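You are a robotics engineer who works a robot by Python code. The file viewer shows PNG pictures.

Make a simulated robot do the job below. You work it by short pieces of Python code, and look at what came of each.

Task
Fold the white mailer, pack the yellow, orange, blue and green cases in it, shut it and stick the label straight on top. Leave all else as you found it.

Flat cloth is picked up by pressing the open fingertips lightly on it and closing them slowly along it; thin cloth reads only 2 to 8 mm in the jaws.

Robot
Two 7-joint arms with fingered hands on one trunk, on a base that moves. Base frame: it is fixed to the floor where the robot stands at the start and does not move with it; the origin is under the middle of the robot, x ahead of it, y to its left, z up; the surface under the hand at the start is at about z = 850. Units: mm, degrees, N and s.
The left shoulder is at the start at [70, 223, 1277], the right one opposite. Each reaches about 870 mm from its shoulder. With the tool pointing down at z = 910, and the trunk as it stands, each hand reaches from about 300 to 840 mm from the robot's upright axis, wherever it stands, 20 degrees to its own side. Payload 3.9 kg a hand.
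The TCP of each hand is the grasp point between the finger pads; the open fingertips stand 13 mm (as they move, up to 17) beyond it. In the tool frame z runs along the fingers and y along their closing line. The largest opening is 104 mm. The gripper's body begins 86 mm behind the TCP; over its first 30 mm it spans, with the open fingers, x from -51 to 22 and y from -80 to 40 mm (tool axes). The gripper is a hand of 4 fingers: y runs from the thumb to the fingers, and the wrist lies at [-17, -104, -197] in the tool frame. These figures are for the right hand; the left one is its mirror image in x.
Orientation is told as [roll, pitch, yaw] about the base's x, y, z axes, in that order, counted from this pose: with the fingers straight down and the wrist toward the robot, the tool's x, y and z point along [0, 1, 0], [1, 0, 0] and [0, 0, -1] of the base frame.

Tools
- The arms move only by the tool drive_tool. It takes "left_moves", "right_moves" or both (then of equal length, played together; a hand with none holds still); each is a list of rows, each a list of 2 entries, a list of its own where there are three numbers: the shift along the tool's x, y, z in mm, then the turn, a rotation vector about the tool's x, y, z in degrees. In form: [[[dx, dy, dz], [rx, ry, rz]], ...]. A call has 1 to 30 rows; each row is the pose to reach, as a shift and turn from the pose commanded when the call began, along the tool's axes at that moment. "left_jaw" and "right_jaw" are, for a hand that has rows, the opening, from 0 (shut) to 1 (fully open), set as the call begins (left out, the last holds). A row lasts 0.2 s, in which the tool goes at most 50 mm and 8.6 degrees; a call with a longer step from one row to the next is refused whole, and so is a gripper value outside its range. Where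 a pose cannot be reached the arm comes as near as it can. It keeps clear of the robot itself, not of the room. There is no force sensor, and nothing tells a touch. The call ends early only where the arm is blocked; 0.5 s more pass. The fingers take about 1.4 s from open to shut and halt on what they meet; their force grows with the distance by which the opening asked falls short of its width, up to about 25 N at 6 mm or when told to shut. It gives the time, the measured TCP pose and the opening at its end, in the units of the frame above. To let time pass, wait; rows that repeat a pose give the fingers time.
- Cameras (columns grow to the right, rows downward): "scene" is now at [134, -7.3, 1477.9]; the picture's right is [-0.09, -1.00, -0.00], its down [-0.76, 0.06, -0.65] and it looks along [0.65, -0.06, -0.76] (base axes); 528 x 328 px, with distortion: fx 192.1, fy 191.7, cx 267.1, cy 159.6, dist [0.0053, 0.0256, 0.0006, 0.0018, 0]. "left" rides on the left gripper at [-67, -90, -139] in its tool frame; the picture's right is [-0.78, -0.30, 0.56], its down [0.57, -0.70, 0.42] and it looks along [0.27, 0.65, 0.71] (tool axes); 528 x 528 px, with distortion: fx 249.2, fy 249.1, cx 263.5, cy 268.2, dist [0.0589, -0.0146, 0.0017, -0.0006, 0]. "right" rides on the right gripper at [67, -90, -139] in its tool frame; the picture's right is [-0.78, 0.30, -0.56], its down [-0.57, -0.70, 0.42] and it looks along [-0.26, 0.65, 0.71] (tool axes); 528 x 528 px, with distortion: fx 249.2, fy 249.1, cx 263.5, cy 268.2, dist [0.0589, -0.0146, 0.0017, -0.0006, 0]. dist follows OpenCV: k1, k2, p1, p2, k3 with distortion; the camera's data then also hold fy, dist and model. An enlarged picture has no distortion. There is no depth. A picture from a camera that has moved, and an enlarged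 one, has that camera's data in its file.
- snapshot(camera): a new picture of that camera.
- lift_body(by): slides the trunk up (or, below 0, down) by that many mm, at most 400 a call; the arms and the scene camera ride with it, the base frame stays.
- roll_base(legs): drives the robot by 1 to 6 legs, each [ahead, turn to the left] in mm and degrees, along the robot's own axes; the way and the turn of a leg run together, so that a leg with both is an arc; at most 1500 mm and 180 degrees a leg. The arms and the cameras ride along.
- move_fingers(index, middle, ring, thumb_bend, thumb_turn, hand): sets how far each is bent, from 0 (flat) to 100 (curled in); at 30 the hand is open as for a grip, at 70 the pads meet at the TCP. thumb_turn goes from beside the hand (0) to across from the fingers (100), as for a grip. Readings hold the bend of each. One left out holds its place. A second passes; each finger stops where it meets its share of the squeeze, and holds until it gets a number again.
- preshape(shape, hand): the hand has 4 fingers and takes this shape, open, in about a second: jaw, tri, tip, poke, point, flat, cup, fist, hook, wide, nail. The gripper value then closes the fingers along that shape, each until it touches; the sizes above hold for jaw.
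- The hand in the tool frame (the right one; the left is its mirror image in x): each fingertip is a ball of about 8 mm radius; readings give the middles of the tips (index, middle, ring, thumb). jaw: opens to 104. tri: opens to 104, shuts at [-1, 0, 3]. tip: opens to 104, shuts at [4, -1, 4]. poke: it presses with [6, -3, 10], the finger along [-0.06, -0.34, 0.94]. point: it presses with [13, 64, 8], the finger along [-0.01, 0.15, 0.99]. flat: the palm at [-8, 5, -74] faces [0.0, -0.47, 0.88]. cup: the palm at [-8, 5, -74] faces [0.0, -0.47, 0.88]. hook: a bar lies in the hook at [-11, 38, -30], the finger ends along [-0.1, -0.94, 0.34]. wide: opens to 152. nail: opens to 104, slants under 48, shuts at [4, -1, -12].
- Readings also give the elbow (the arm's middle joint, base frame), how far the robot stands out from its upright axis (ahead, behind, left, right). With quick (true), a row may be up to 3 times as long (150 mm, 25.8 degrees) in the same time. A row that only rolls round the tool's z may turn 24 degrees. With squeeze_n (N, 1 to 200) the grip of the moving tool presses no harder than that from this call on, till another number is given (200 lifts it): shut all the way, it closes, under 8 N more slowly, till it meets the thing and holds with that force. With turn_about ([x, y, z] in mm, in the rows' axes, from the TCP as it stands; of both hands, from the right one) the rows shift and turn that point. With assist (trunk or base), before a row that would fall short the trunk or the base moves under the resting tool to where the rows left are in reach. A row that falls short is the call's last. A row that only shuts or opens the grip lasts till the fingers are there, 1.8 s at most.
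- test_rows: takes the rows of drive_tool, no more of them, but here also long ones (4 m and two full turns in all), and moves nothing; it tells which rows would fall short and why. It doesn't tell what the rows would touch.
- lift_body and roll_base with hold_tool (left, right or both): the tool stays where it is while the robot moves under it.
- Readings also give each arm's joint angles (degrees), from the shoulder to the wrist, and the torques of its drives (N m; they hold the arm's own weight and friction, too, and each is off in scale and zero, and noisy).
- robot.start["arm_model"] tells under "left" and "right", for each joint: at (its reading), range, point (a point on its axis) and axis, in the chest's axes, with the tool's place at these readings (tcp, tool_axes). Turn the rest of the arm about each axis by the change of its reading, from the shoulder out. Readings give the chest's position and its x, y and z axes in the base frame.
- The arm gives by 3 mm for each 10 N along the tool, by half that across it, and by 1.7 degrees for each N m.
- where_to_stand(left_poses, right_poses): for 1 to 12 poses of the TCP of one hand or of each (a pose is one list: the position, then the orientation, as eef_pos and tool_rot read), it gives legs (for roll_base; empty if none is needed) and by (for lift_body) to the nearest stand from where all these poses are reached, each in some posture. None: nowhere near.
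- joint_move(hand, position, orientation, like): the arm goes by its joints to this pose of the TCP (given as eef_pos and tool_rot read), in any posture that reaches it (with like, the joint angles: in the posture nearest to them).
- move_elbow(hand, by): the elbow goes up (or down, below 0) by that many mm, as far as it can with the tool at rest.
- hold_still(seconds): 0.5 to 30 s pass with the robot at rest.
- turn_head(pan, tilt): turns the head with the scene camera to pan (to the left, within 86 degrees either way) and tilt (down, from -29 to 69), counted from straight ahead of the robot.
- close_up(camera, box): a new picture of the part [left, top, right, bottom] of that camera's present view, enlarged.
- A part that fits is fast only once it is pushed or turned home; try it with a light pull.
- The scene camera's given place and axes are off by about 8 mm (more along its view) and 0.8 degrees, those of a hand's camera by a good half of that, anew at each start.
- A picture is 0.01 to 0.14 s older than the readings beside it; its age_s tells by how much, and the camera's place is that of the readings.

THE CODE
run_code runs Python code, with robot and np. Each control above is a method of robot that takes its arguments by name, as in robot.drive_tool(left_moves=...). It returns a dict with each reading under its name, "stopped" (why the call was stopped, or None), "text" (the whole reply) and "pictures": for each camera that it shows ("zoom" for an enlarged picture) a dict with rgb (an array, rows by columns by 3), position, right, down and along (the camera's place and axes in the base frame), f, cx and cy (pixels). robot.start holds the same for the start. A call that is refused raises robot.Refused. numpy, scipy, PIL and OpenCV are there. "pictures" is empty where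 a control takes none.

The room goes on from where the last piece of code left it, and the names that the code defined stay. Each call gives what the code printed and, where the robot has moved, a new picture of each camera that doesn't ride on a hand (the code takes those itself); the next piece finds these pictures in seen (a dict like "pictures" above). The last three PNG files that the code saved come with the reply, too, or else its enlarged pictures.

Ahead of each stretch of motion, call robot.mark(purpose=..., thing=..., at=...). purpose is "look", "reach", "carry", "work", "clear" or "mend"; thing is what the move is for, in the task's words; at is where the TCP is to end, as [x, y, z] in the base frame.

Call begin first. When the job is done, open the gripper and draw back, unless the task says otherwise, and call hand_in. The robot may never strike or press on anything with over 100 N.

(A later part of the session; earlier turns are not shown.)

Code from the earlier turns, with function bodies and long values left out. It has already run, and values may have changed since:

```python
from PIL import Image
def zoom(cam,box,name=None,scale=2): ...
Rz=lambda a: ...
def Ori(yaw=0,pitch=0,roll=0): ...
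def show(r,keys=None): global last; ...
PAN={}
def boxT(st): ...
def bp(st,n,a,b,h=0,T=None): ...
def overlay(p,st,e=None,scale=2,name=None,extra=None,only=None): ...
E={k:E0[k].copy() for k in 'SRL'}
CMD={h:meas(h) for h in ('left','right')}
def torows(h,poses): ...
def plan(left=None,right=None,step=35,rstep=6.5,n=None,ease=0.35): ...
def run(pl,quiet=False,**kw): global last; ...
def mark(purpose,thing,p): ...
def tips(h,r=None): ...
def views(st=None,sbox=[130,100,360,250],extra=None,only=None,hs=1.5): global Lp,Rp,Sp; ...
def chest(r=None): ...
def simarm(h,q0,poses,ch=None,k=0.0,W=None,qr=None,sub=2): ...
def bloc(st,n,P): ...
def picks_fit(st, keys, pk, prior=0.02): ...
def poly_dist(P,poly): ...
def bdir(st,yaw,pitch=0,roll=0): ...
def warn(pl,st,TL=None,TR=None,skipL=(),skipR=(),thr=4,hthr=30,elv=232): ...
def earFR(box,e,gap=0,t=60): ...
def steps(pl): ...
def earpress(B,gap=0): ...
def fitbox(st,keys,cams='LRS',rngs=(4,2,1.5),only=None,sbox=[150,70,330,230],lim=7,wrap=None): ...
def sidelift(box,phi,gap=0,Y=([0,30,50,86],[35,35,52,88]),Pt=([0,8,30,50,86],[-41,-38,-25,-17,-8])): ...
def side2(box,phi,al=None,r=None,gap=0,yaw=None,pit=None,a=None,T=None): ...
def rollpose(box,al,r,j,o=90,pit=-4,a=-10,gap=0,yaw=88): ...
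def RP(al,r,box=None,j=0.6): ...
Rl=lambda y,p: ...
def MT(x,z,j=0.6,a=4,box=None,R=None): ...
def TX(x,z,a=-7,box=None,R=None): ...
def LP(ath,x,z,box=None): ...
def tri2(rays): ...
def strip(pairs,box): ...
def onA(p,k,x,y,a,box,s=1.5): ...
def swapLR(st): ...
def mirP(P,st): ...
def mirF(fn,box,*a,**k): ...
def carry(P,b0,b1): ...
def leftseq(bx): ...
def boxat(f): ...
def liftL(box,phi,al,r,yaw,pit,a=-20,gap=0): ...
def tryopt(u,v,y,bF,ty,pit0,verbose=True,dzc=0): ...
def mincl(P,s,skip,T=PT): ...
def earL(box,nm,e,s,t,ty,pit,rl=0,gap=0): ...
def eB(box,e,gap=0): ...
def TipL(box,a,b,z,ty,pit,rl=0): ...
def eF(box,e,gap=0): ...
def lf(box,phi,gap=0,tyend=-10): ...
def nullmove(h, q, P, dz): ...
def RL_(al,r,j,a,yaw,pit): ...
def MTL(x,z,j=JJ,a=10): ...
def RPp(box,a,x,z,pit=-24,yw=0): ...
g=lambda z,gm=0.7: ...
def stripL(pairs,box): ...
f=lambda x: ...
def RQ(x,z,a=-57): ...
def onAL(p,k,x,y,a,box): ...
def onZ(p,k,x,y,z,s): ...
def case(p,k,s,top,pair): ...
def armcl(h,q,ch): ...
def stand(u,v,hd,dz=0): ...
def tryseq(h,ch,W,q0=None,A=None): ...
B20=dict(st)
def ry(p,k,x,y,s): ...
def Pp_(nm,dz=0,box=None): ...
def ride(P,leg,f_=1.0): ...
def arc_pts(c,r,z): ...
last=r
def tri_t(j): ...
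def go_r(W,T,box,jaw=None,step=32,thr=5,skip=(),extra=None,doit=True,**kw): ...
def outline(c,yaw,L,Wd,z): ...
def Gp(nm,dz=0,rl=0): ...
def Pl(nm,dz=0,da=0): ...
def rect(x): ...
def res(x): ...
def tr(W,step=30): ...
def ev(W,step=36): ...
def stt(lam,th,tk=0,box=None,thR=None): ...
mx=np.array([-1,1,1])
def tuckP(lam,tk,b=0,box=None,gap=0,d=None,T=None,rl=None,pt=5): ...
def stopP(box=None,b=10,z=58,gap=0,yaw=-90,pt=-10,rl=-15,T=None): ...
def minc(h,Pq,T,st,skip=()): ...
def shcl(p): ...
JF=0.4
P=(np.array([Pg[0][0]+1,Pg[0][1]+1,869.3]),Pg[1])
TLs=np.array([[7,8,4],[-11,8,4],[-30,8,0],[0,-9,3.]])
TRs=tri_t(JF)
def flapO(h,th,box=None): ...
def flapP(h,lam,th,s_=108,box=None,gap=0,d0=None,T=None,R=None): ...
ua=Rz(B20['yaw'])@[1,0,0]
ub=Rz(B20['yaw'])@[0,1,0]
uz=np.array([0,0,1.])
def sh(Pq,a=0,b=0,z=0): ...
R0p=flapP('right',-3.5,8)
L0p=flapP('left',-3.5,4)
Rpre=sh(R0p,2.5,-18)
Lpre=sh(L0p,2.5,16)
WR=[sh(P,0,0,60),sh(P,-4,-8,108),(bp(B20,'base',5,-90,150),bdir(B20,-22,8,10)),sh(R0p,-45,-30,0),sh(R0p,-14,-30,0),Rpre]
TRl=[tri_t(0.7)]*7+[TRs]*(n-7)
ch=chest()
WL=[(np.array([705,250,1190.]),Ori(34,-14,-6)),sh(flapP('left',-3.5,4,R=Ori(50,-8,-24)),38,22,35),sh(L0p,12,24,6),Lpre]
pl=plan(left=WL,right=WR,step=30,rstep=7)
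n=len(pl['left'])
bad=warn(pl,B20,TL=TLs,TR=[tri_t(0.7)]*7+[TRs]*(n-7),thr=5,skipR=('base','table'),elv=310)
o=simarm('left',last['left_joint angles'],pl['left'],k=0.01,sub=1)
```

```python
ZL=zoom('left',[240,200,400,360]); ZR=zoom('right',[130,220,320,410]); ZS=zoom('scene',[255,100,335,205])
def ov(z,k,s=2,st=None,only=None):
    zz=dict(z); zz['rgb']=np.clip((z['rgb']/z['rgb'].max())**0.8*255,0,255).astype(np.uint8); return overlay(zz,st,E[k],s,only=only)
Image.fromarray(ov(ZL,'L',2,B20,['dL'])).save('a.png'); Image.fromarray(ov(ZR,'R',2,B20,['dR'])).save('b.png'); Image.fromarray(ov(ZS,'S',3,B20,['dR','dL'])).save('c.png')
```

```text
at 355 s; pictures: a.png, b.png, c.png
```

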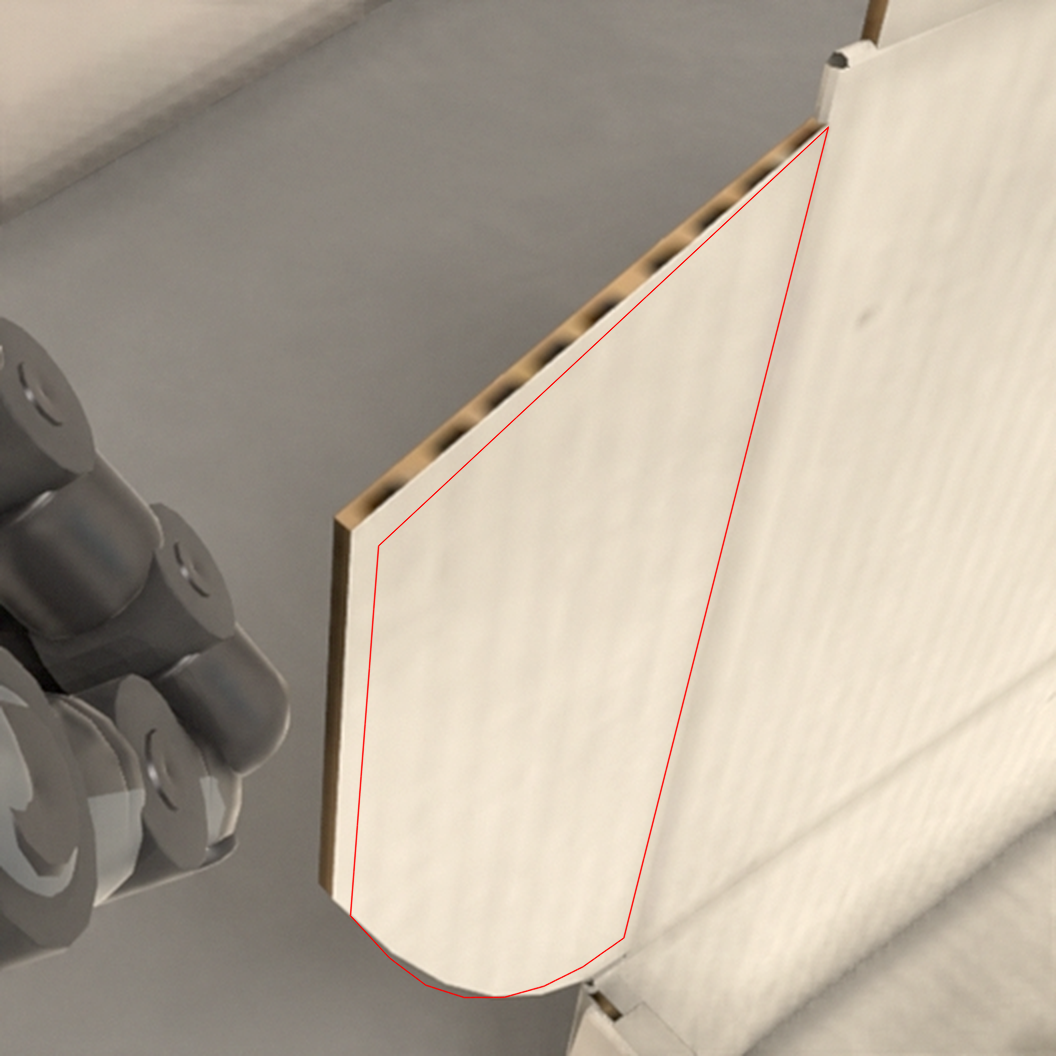

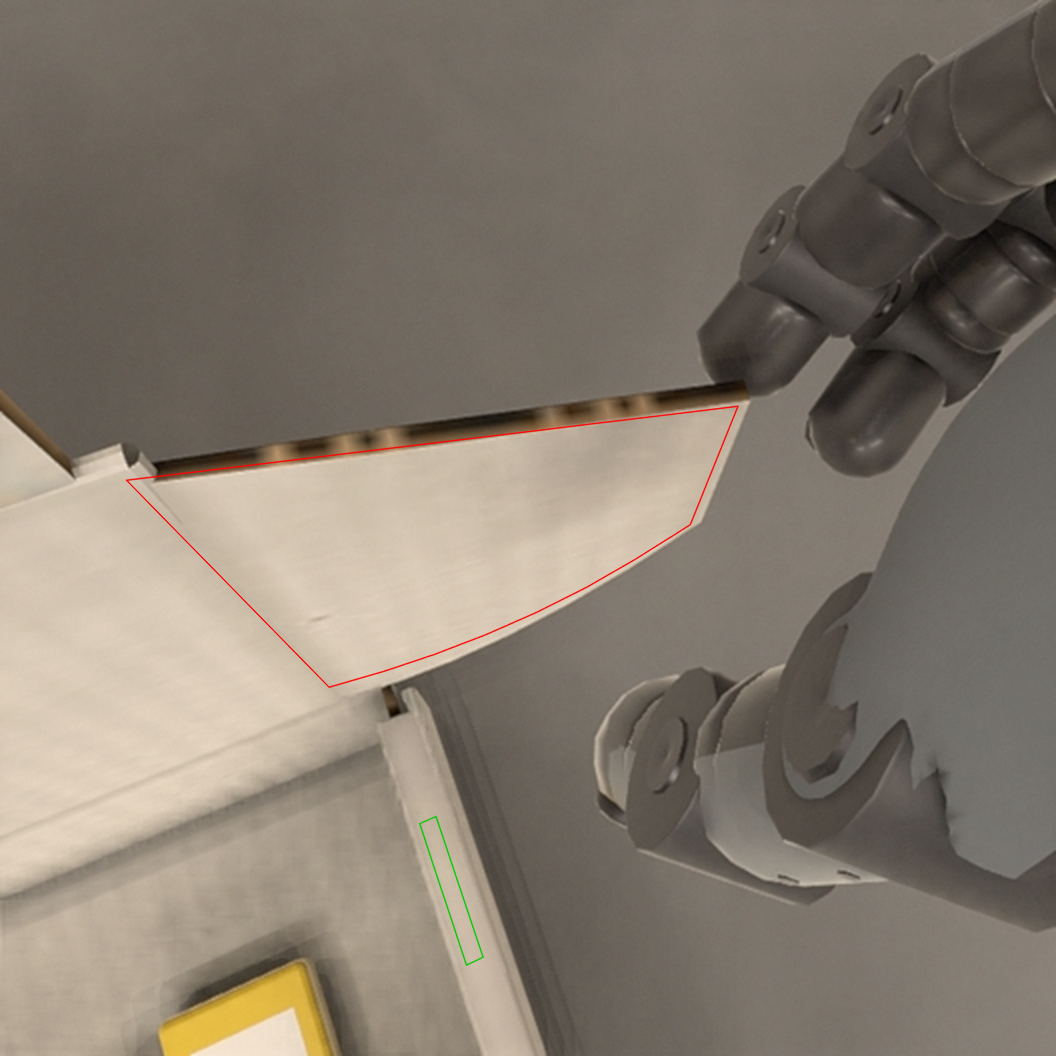

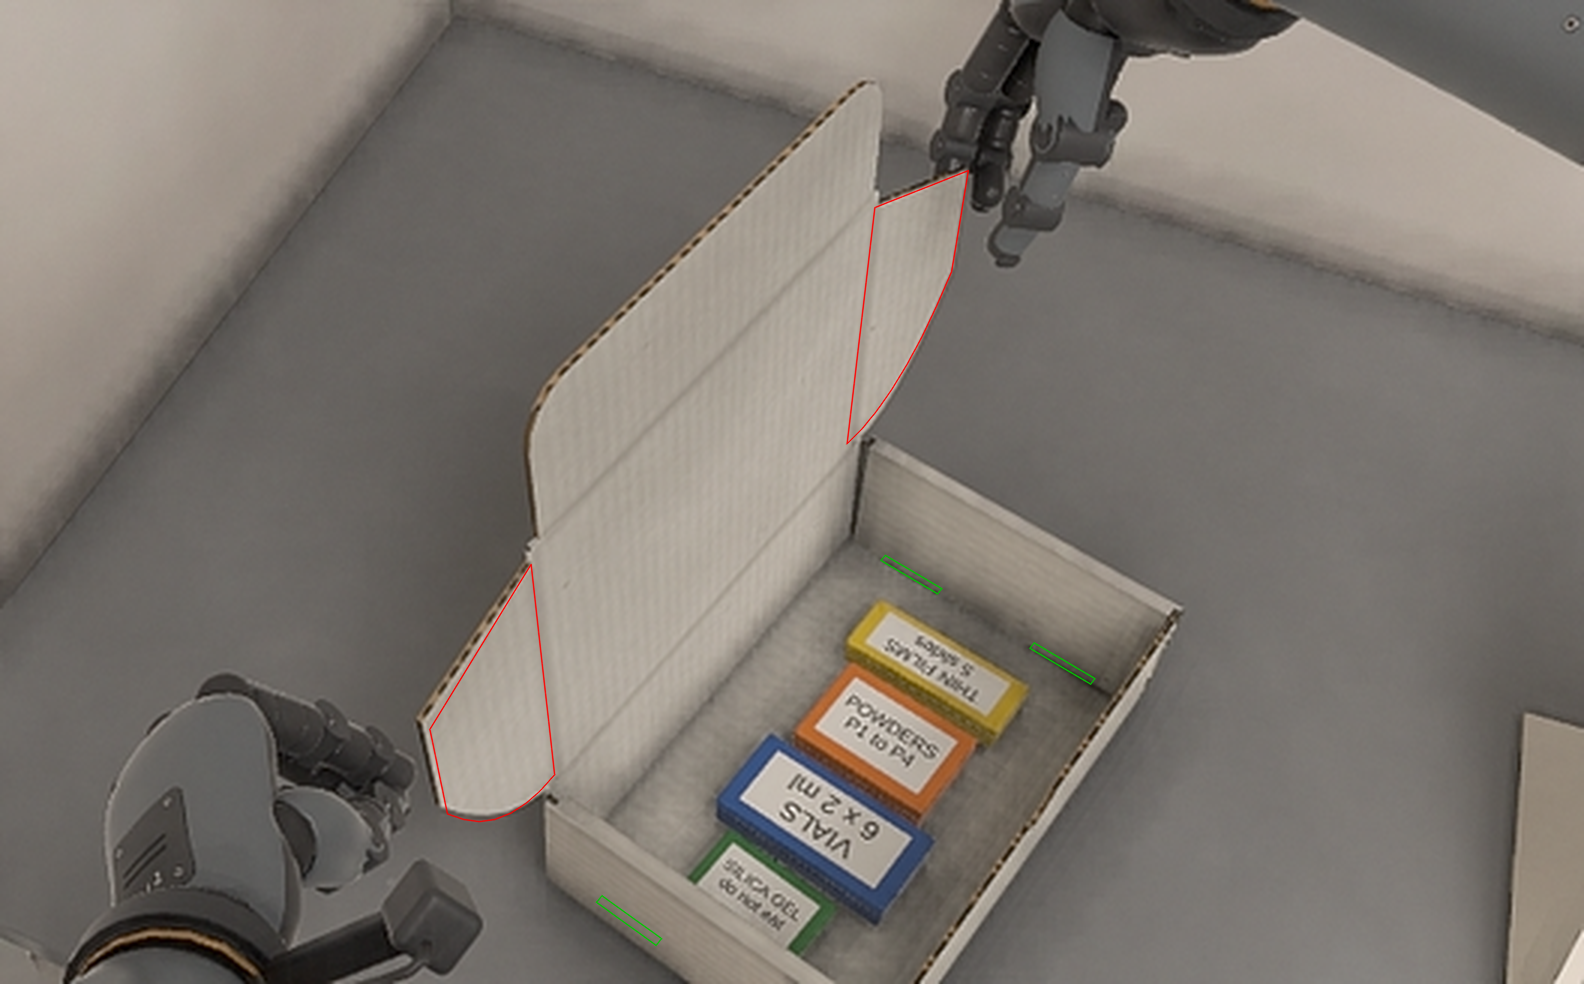

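```python
nt=tri2([ry(ZL,'L',344,522,2),ry(ZS,'S',421,720,3)]); nb=tri2([ry(ZL,'L',326,890,2),ry(ZS,'S',441,804,3)]); ft=tri2([ry(ZR,'R',746,391,2),ry(ZS,'S',967,170,3)])
for nm,x in (('nt',nt),('nb',nb),('ft',ft)): print(nm,bloc(B20,'lid',x[0]).round(1),round(x[1],1))
def hit(z,k,x,y,s,n,b):
    o,d=ry(z,k,x,y,s); R,t=boxT(B20)['lid']; Ri=np.linalg.inv(R); o2=Ri@(o-t); d2=Ri@d; return (o2+d2*(b-o2[n])/d2[n]).round(1)
print('near b=178.5',hit(ZL,'L',344,522,2,1,178.5),hit(ZL,'L',326,890,2,1,178.5))
print('far s=282',hit(ZR,'R',746,391,2,0,282.2),hit(ZR,'R',703,518,2,0,222.3))
print('model',bloc(B20,'lid',bp(B20,'dL',282.2,177.9)).round(1),bloc(B20,'lid',bp(B20,'dR',282.2,-177.9)).round(1))
print('crease ends',hit(ZL,'L',820,122,2,0,304),hit(ZR,'R',156,472,2,0,304))
print('L tips',bloc(B20,'lid',tips('left')).round(1)); print('R tips',bloc(B20,'lid',tips('right')).round(1))
```

```text
nt [[279.7 176.   -1.4]] 0.5
nb [[212.6 172.7  -4.3]] 0.6
ft [[ 279.8 -179.6    7.3]] 0.3
near b=178.5 [282.7 178.5   0.8] [223.9 178.5   1.3]
far s=282 [ 282.2 -178.9    7.7] [ 222.3 -179.5    8.9]
model [[282.2 177.7   4.9]] [[ 282.2 -177.2    9. ]]
crease ends [304.  112.7  -1.1] [ 304.  -115.7    0.3]
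L tips [[259.1 190.9  -2.1]
 [249.9 203.7  -9.2]
 [241.2 220.1 -13.5]
 [255.5 201.1  -0.4]]
R tips [[ 261.  -187.5   -3. ]
 [ 254.1 -198.7   10.7]
 [ 308.1 -211.5   53.6]
 [ 273.6 -154.7   42.9]]
at 355 s; pictures: none, as the robot has not moved
```

```python
B21=dict(B20,dL=1.0,dR=7.0)
TRs=np.array(last['right_fingertips'])
offR=np.array([2.5,-0.3,-0.5]); offL=np.array([-0.3,1.0,0.2])
def FP(h,lam,th,**k):
    Pq=flapP(h,lam,th,**k); return (Pq[0]+(offR if h=='right' else offL),Pq[1])
mark('work','white mailer (dust flaps)',FP('right',52,99)[0])
run({'left':[sh(FP('left',-3.5,1),1.5,7)],'right':[sh(FP('right',-3.5,7),1.0,-7)]},left_jaw=0.025)
print(last['left_fingertips'])
print('L tips',bloc(B20,'lid',tips('left')).round(1)); print('R tips',bloc(B20,'lid',tips('right')).round(1))
ZL=zoom('left',[240,200,400,360]); ZR=zoom('right',[130,220,320,410])
Image.fromarray(np.hstack([ov(ZL,'L',1.5,B21,['dL']),ov(ZR,'R',1.5,B21,['dR'])])).save('a.png')
```

```text
t=355.6 stopped=None
 left: p=[ 634.6  184.2 1032.5] rpy=[-38.   -4.8  59.8] w=0.3 jaw bend=[70.0, 70.0, 70.0, 71.0, 100.0] q=[-26  14 -43 123 -42 -51  94] el=[ 117.  169. 1137.]
 right: p=[ 980.9   75.2 1042.7] rpy=[20.  18.2 32.1] w=40.8 tri bend=[54.0, 54.0, 95.0, 54.0, 100.0] q=[ 60  45 -65  64  86 -54  29] el=[ 726. -237. 1328.]
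 base=[273.1 -52.6] hd=25.5 chest z=1401.8
 dev left [ 0.6 -1.2 -0.9] [-0.2  0.1 -0.1]
 dev right [-2.5  0.3 -1.9] [-0.1  0.2  0.2]
[[-7.3, 7.4, 3.8], [11.4, 8.1, 3.7], [30.5, 8.4, 0.3], [0.0, -5.8, 2.0]]
L tips [[259.7 180.8  -8.9]
 [248.8 194.2 -15.4]
 [240.3 210.1 -21.9]
 [254.9 191.    1. ]]
R tips [[ 257.7 -179.2   -3.1]
 [ 250.8 -190.4   10.5]
 [ 304.9 -203.2   53.5]
 [ 270.4 -146.4   42.8]]
at 356 s; pictures: scene, a.png
```

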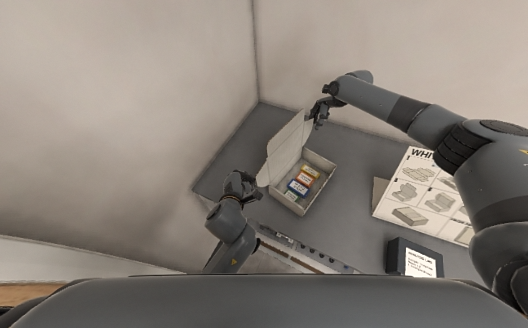

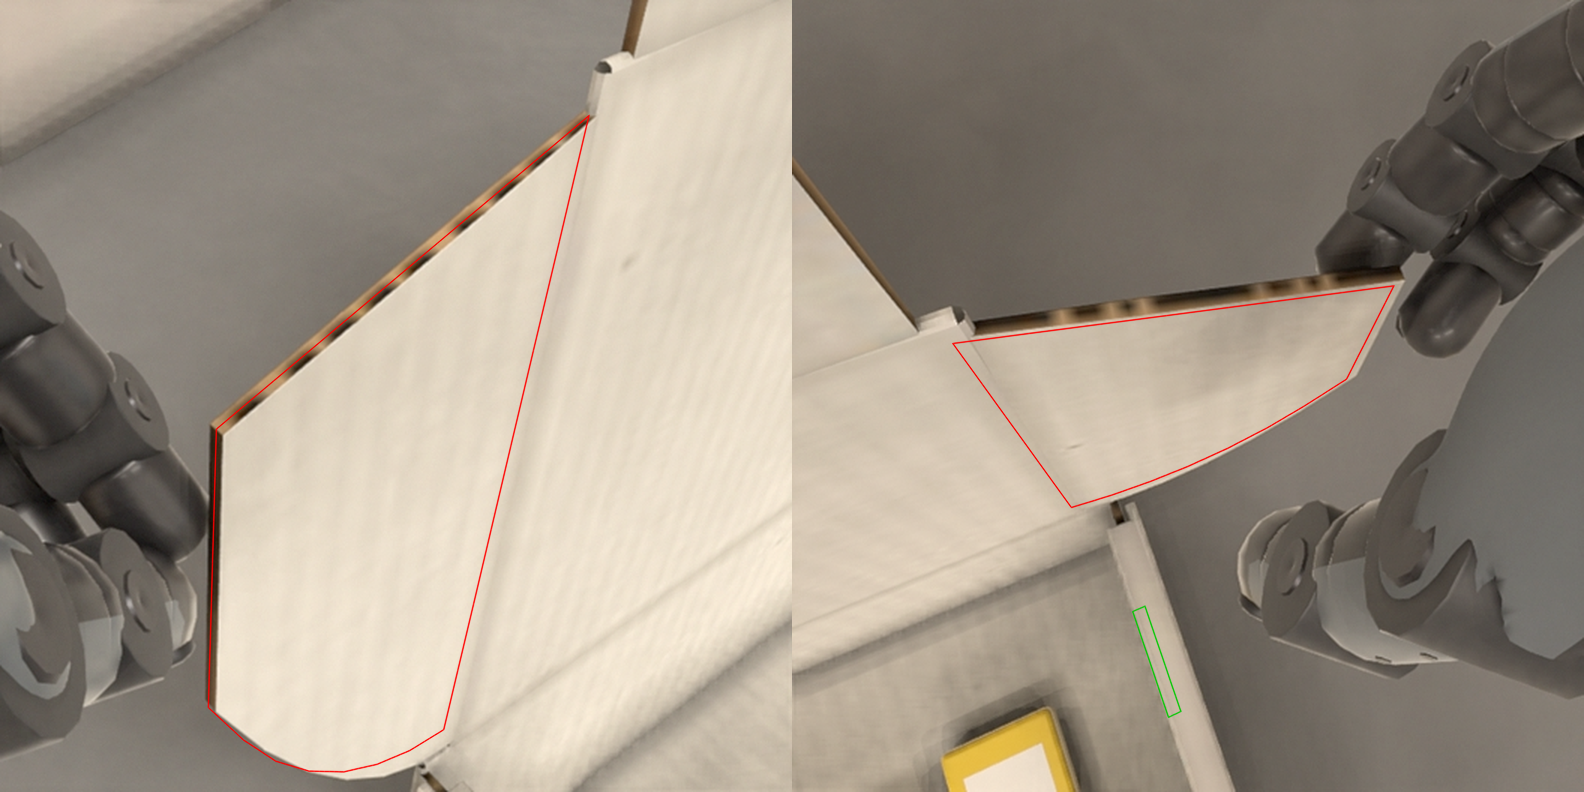

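```python
TLs=np.array(last['left_fingertips'])*mx
D0={'right':3.5,'left':2.0}; DR={'right':12,'left':14}; offR=np.array([2.5,-0.3,0.5]); offL=np.array([-0.5,1.0,0.5])
path=[(-2,1,7),(2.5,2,8),(7,5,10),(9,12,15),(10,20,22),(10.5,28,29),(11,36,36),(11,44,44),(11,50,50)]
pl={'left':[sh(FP('left',l,a),-1.5) for l,a,b in path],'right':[FP('right',l,b) for l,a,b in path]}
run(pl); print(last['left_fingertips'],last['right_fingertips'])
B22=stt(11,50)
views(B22,sbox=[235,90,365,230])
```

```text
t=357.8 stopped=None
 left: p=[ 642.7  105.2 1024.6] rpy=[-38.1  -4.9  59.4] w=1.7 jaw bend=[68.0, 69.0, 70.0, 69.0, 100.0] q=[-21  12 -55 116 -53 -58 106] el=[ 139.  169. 1129.]
 right: p=[ 944.8   15.4 1037.3] rpy=[20.  18.  34.1] w=40.9 tri bend=[53.0, 54.0, 95.0, 54.0, 100.0] q=[ 53  59 -63  83  85 -52  31] el=[ 710. -315. 1333.]
 base=[273.1 -52.6] hd=25.5 chest z=1398.9
 dev left [ 0.7 -1.4 -0.1] [-0.1 -0.   0.1]
 dev right [-0.4  0.8  0.7] [ 0.  -0.   0.1]
[[-8.2, 9.8, 3.7], [10.4, 9.1, 4.3], [29.7, 8.8, -0.3], [0.5, -11.2, 3.0]] [[8.8, 28.9, 4.2], [-11.6, 27.8, 4.0], [-29.1, -7.3, -54.5], [-0.2, -28.8, 3.4]]
at 358 s; pictures: scene, a.png, b.png
```

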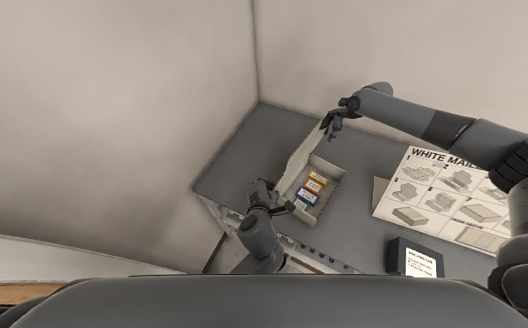

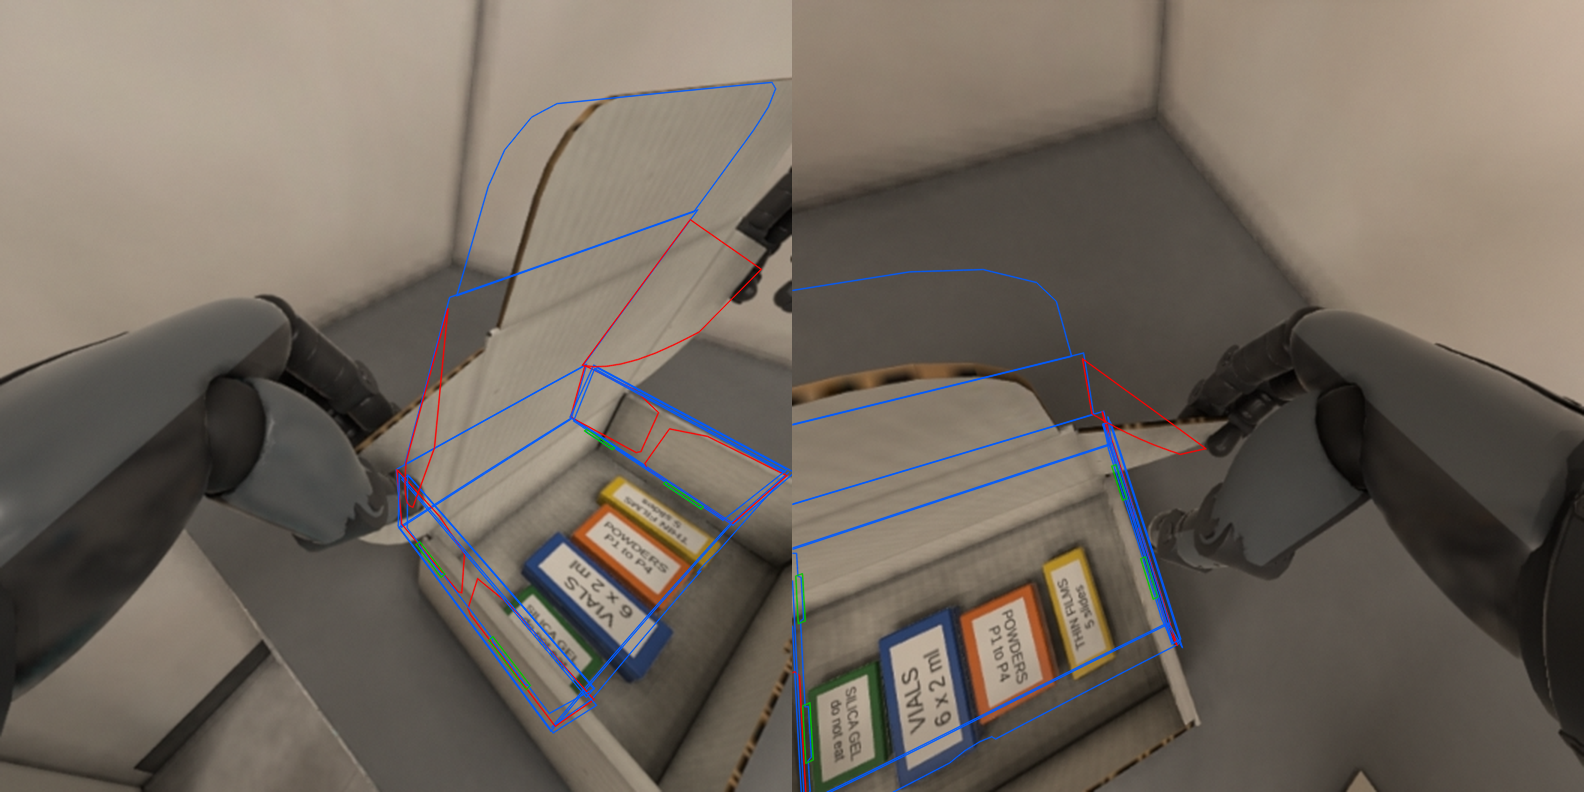

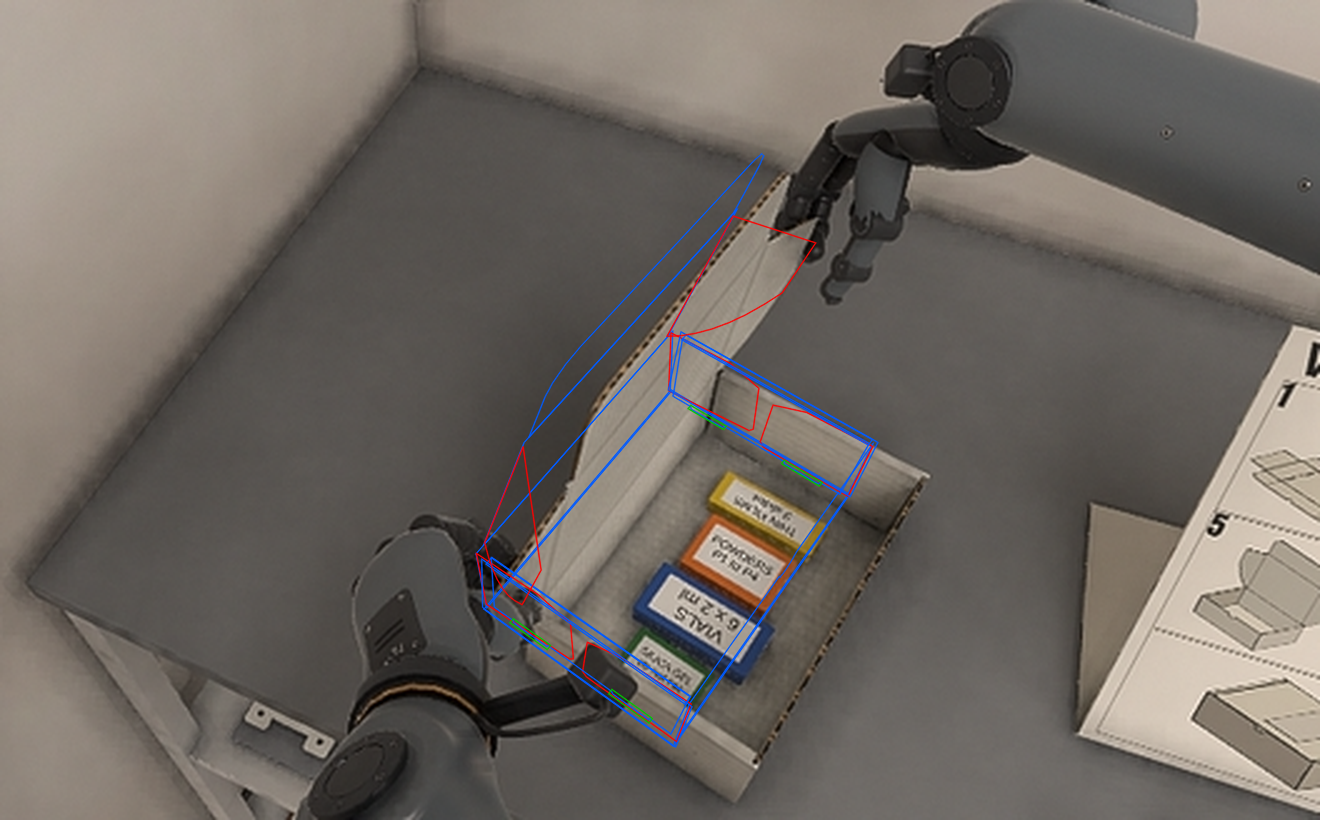

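```python
ZL=zoom('left',[170,170,400,400]); ZR=zoom('right',[130,220,320,410]); ZS=zoom('scene',[255,110,345,230])
Image.fromarray(ov(ZL,'L',2)).save('a.png'); Image.fromarray(ov(ZR,'R',2)).save('b.png'); Image.fromarray(ov(ZS,'S',3)).save('c.png')
```

```text
at 358 s; pictures: a.png, b.png, c.png
```

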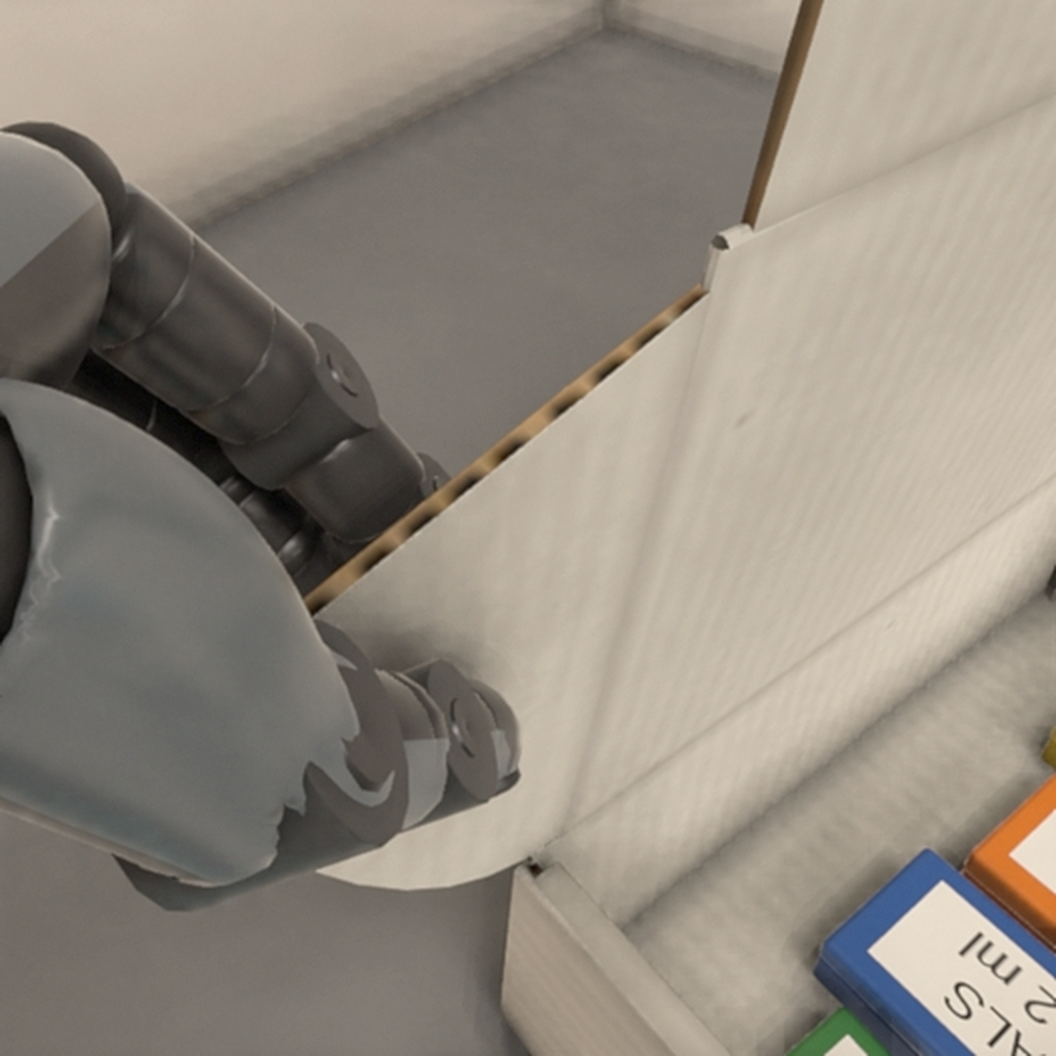

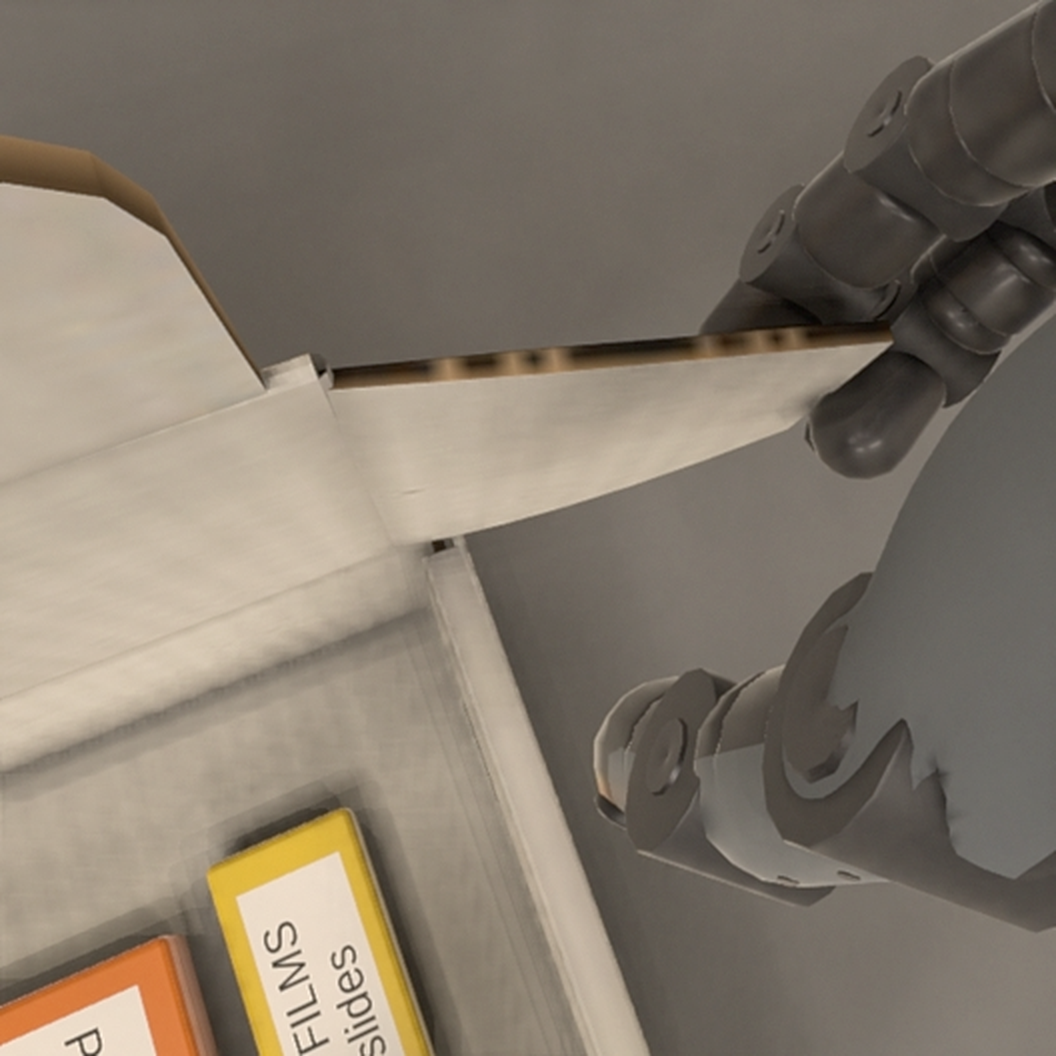

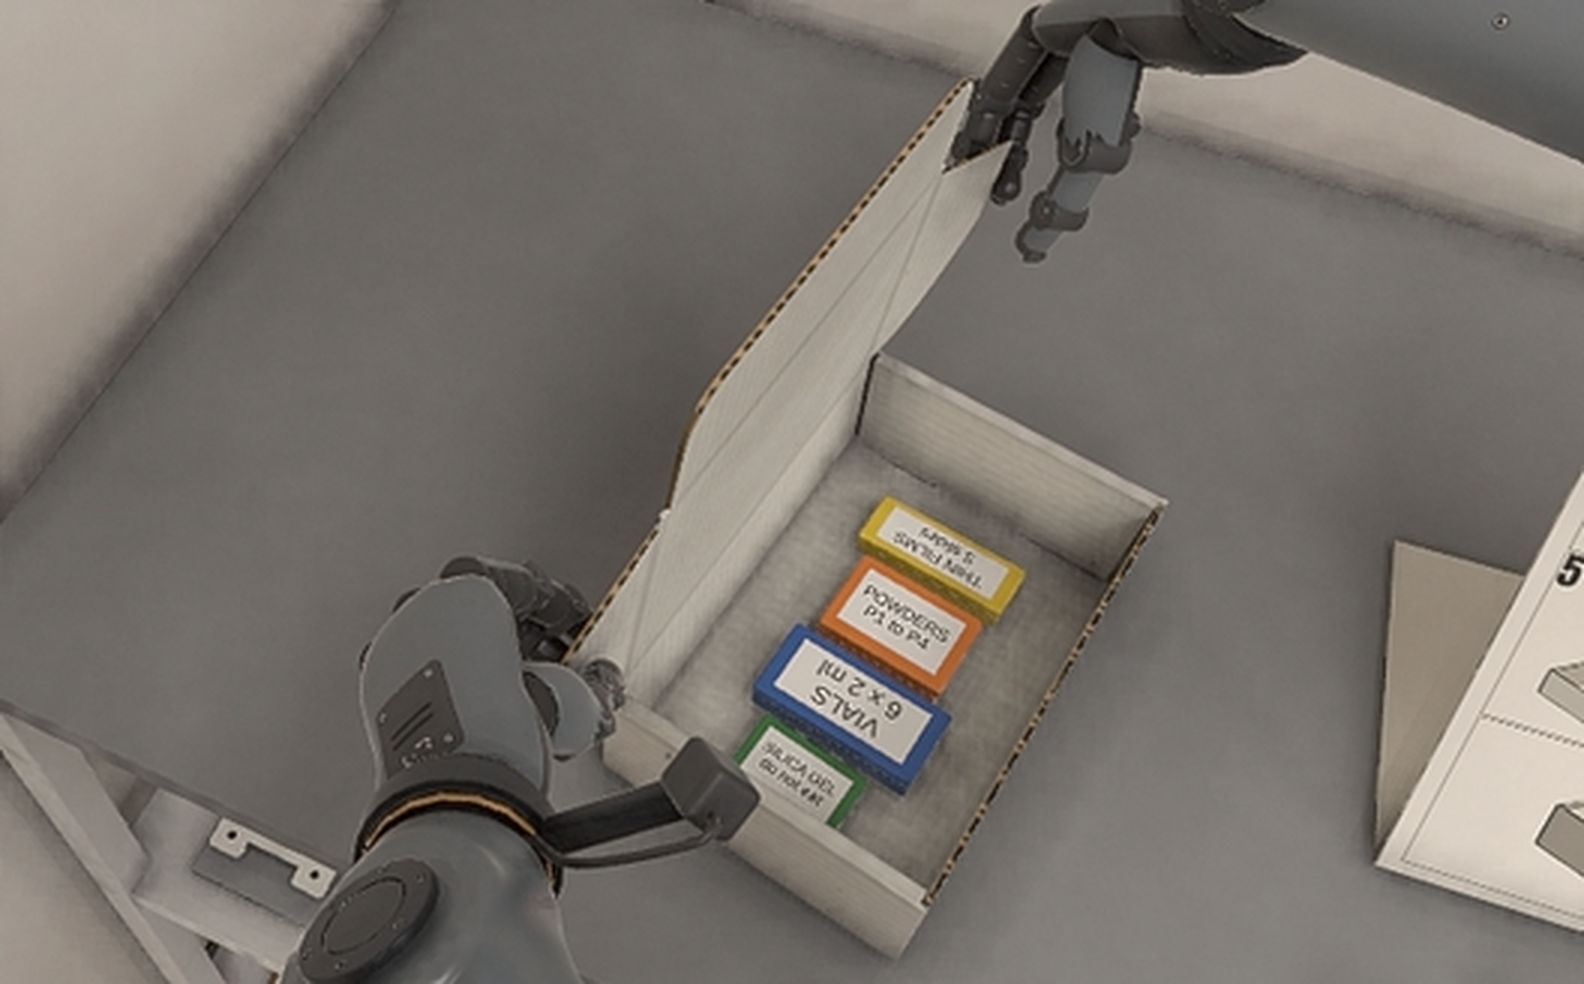

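```python
def pk(z,k,x,y,s,n,a,b): return (z,k,(x+.5)/s-.5,(y+.5)/s-.5,n,a,b)
PK=[pk(ZS,'S',1167,503,3,'oR',-81.8,-198.5),pk(ZS,'S',877,353,3,'oR',81.8,-198.5),pk(ZS,'S',895,958,3,'oL',-81.8,123.3),pk(ZS,'S',665,513,3,'lid',310,113),pk(ZS,'S',1010,141,3,'dR',282.2,-177.9),
    pk(ZR,'R',893,332,2,'dR',282.2,-177.9),pk(ZR,'R',318,365,2,'lid',310,-113),pk(ZL,'L',722,240,2,'lid',310,113),pk(ZL,'L',515,868,2,'oL',81.8,198.5),pk(ZL,'L',502,1000,2,'oL',81.8,123.3),pk(ZS,'S',565,660,3,'dL',282.2,177.9),pk(ZR,'R',467,540,2,'oR',81.8,-198.5)]
B22=picks_fit(dict(stt(15,5),u=B20['u']-25,v=B20['v']-40),['u','v','yaw','B','lid','dL','dR'],PK)
B22=fitbox(B22,['u','v','yaw','B','lid','dL','dR','F','tuck'],sbox=[245,110,355,230],lim=5)
views(B22,sbox=[235,90,365,230])
print('L',bloc(B22,'dL',tips('left')).round(1).tolist()); print('R',bloc(B22,'dR',tips('right')).round(1).tolist())
```

```text
{'u': 781.0, 'v': -0.1, 'yaw': 78.6, 'B': 84.8, 'lid': 10.4, 'dL': 2.4, 'dR': 10.3} [1.6 1.6 0.9 3.2 2.  0.  0.6 0.4 5.5 3.2 6.4 3.8]
{'u': 780.8, 'v': -1.3, 'yaw': 78.8, 'B': 83.0, 'lid': 12.9, 'dL': 1.8, 'dR': 11.6, 'F': 91.2, 'tuck': -1.0} [31, 20, 38] 0.08
L [[252.2, 142.6, -5.7], [239.9, 155.7, -9.9], [231.1, 172.1, -15.8], [247.4, 156.7, 11.1]]
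R [[253.1, -167.6, -6.7], [248.7, -181.9, 6.8], [309.0, -201.0, 35.6], [273.0, -144.5, 42.2]]
at 358 s; pictures: a.png, b.png
```

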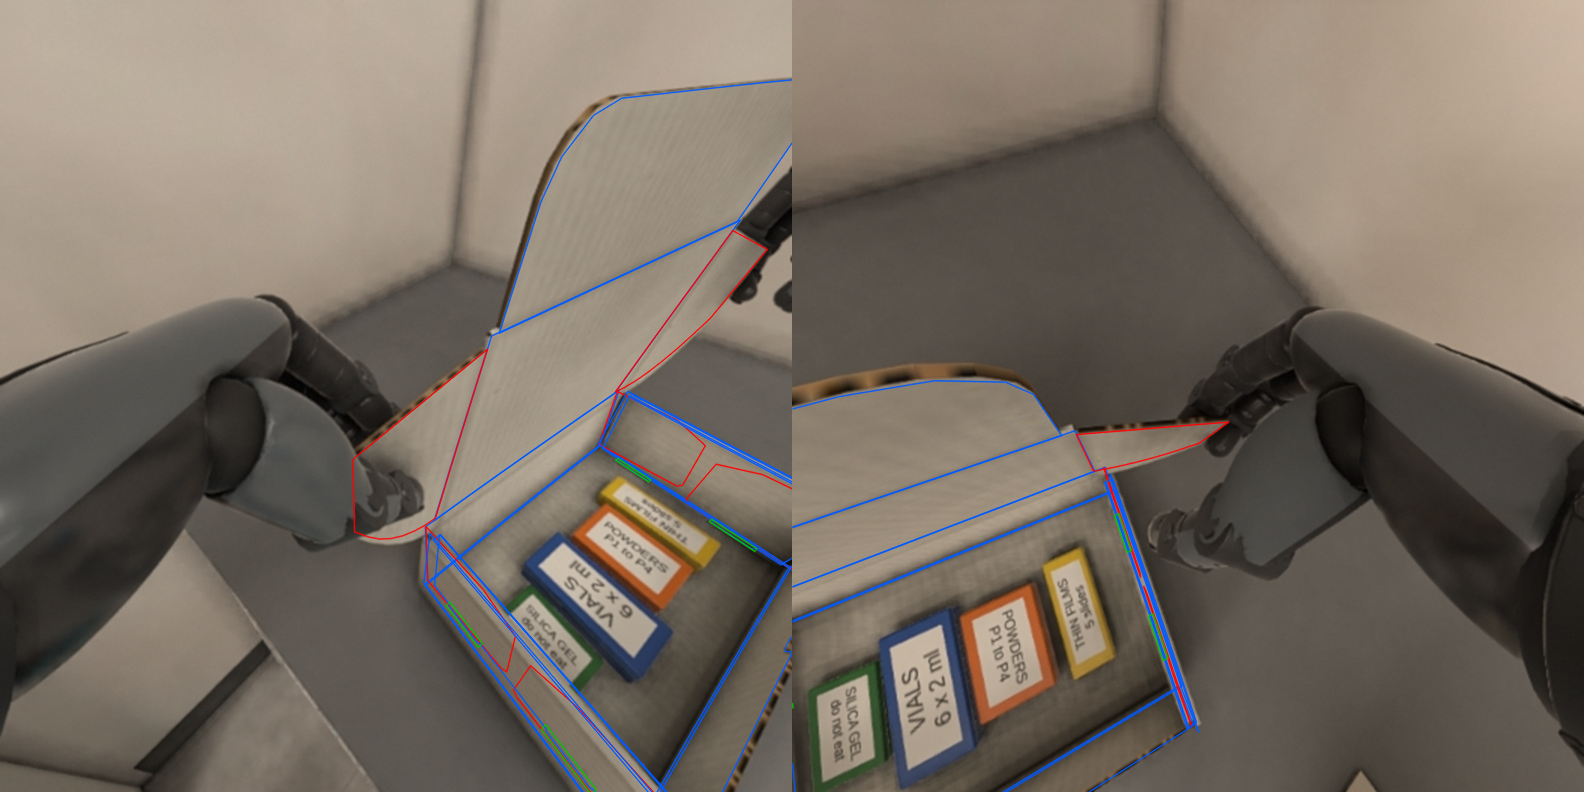

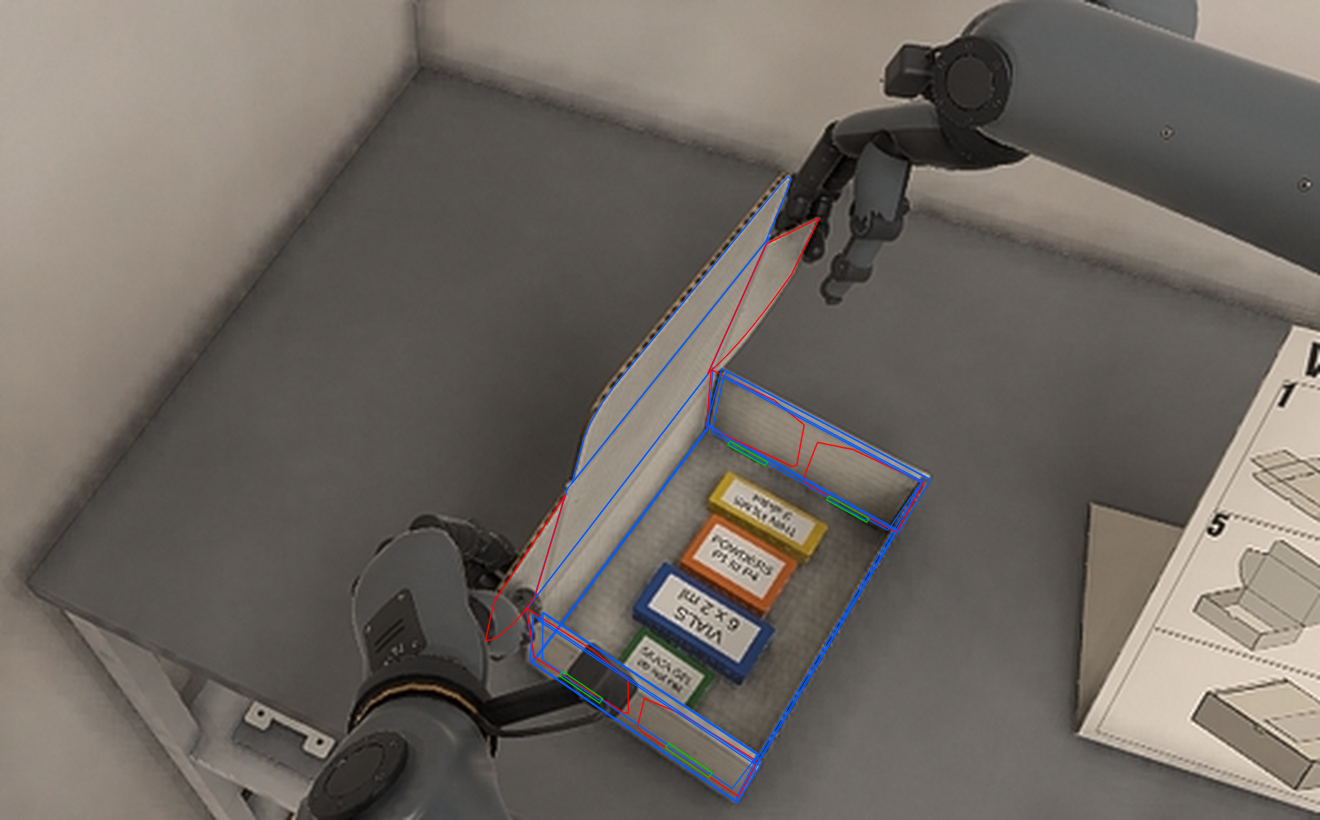

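```python
mark('mend','white mailer (near dust flap)',CMD['left'][0]+35*ub)
show(robot.move_fingers(index=60,middle=70,ring=70,thumb_bend=42,hand='left')); print(last['left_fingertips'])
TLs=np.array(last['left_fingertips'])*mx
B23=fitbox(B22,['u','v','yaw','lid','dL','dR'],sbox=[245,110,355,230],lim=6)
def flapO(h,th,box=None):
    st=box or B20; f=np.clip((th-45)/54,0,1); f=3*f*f-2*f**3
    if h=='right': return bdir(st,-45+27*f,18+7*f,20)
    return bdir(st,-2+8*np.clip((th-10)/30,0,1)-26*f,-5,-42)
D0={'right':5,'left':6}; DR={'right':11,'left':10}
for h,T,pn in (('left',TLs,'dL'),('right',TRs,'dR')):
  for lam,th in [(5,3),(7,20),(9,40),(10,55),(11,70),(12,99),(52,99)]:
    Pq=flapP(h,lam,th,box=B23,s_=103); st=stt(lam,th,box=B23); tp=bloc(st,pn,Pq[0]+(T*(1 if h=='right' else mx))@Pq[1].T); dd=poly_dist(tp,PAN[pn]['poly'])*1.013-8
    print(h[0],lam,th,'d',dd.round(1),'z',tp[:,2].round(),minc(h,Pq,T,st,('idx3','mid3')),round(shcl(Pq[0]+Pq[1]@[-17,-104,-197])))
  ps=[flapP(h,l,t,box=B23,s_=103) for l,t in [(5,3),(7,20),(9,40),(10,55),(11,70),(12,85),(12,99),(32,99),(52,99)]]
  print(robot.test_rows(**{h+'_moves':torows(h,ps)})['text'].split('\n')[0][:300])
  o=simarm(h,last[h+'_joint angles'],ps,k=0.01,sub=3); print([x[0].round().astype(int).tolist() for x in o[::4]],min(armcl(h,x[0],chest())[0] for x in o))
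```

```text
t=359.1 stopped=None
 left: p=[ 642.9  105.2 1024.7] rpy=[-38.1  -4.9  59.4] w=52.1 fingers bend=[60.0, 70.0, 70.0, 44.0, 100.0] q=[-21  12 -55 116 -53 -58 106] el=[ 145.  172. 1129.]
 right: p=[ 944.4   15.3 1036.2] rpy=[20.  18.2 34.2] w=41.2 tri bend=[54.0, 55.0, 95.0, 54.0, 100.0] q=[ 53  58 -64  83  85 -52  31] el=[ 710. -315. 1333.]
 base=[273.1 -52.6] hd=25.5 chest z=1398.9
[[-8.5, 20.9, 3.9], [11.0, 7.2, 4.4], [30.8, 8.2, -0.4], [5.9, -44.1, 2.3]]
{'u': 778.8, 'v': -1.2, 'yaw': 79.1, 'lid': 12.9, 'dL': 1.3, 'dR': 12.7} [27, 14, 39] 0.11
l 5 3 d [-0.5  1.3 18.2 47.6] z [-9.  3.  1. 54.] (np.float64(6.2), 'dL:idx2') 444
l 7 20 d [-0.5  1.6 19.1 46.5] z [-9. -1. -7. 48.] (np.float64(8.1), 'dL:idx2') 426
l 9 40 d [-0.5  2.4 20.3 44.9] z [ -9.  -5. -15.  38.] (np.float64(9.4), 'dL:idx2') 396
l 10 55 d [-0.5  5.  23.  43.8] z [ -9. -11. -25.  22.] (np.float64(9.8), 'dL:idx2') 389
l 11 70 d [-0.5 10.  27.7 44.7] z [ -9. -19. -36.  -4.] (np.float64(8.7), 'dL:idx2') 400
l 12 99 d [-0.5 18.4 33.5 52.7] z [ -9. -28. -43. -50.] (np.float64(2.2), 'dL:idx2') 410
l 52 99 d [-0.5 19.3 35.8 45.5] z [ -9. -29. -45. -48.] (np.float64(1.7), 'dL:idx2') 370
every row is in reach
[[-29, 7, -59, 112, -73, -65, 127], [-26, 1, -64, 101, -76, -66, 129], [-19, 4, -64, 90, -73, -54, 133]] 383.0
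r 5 3 d [-0.5  0.3 44.8 28.5] z [-9.  5. 39. 36.] (np.float64(4.3), 'dR:idx2') 156
r 7 20 d [-0.5  0.3 43.6 34.9] z [-9.  1. 27. 42.] (np.float64(6.5), 'dR:idx2') 138
r 9 40 d [-0.5  1.3 42.5 36.9] z [-9. -5. 10. 44.] (np.float64(8.9), 'dR:idx2') 120
r 10 55 d [-0.5  3.7 42.9 33.8] z [ -9. -10.  -6.  41.] (np.float64(9.9), 'dR:idx2') 113
r 11 70 d [-0.5  8.7 46.7 28.1] z [ -9. -18. -31.  28.] (np.float64(9.7), 'dR:idx2') 115
r 12 99 d [-0.5 17.1 56.7 25. ] z [ -9. -26. -59.  -8.] (np.float64(3.8), 'dR:idx2') 135
r 52 99 d [-0.5 17.2 45.5 18.5] z [ -9. -27. -53.  -3.] (np.float64(3.5), 'dR:idx2') 64
every row is in reach
[[54, 56, -63, 80, 85, -53, 31], [48, 64, -60, 88, 92, -57, 16], [44, 59, -61, 80, 94, -61, -5]] 63.0
at 359 s; pictures: scene, 1536_zoom.png, 1537_zoom.png, 1538_zoom.png
```

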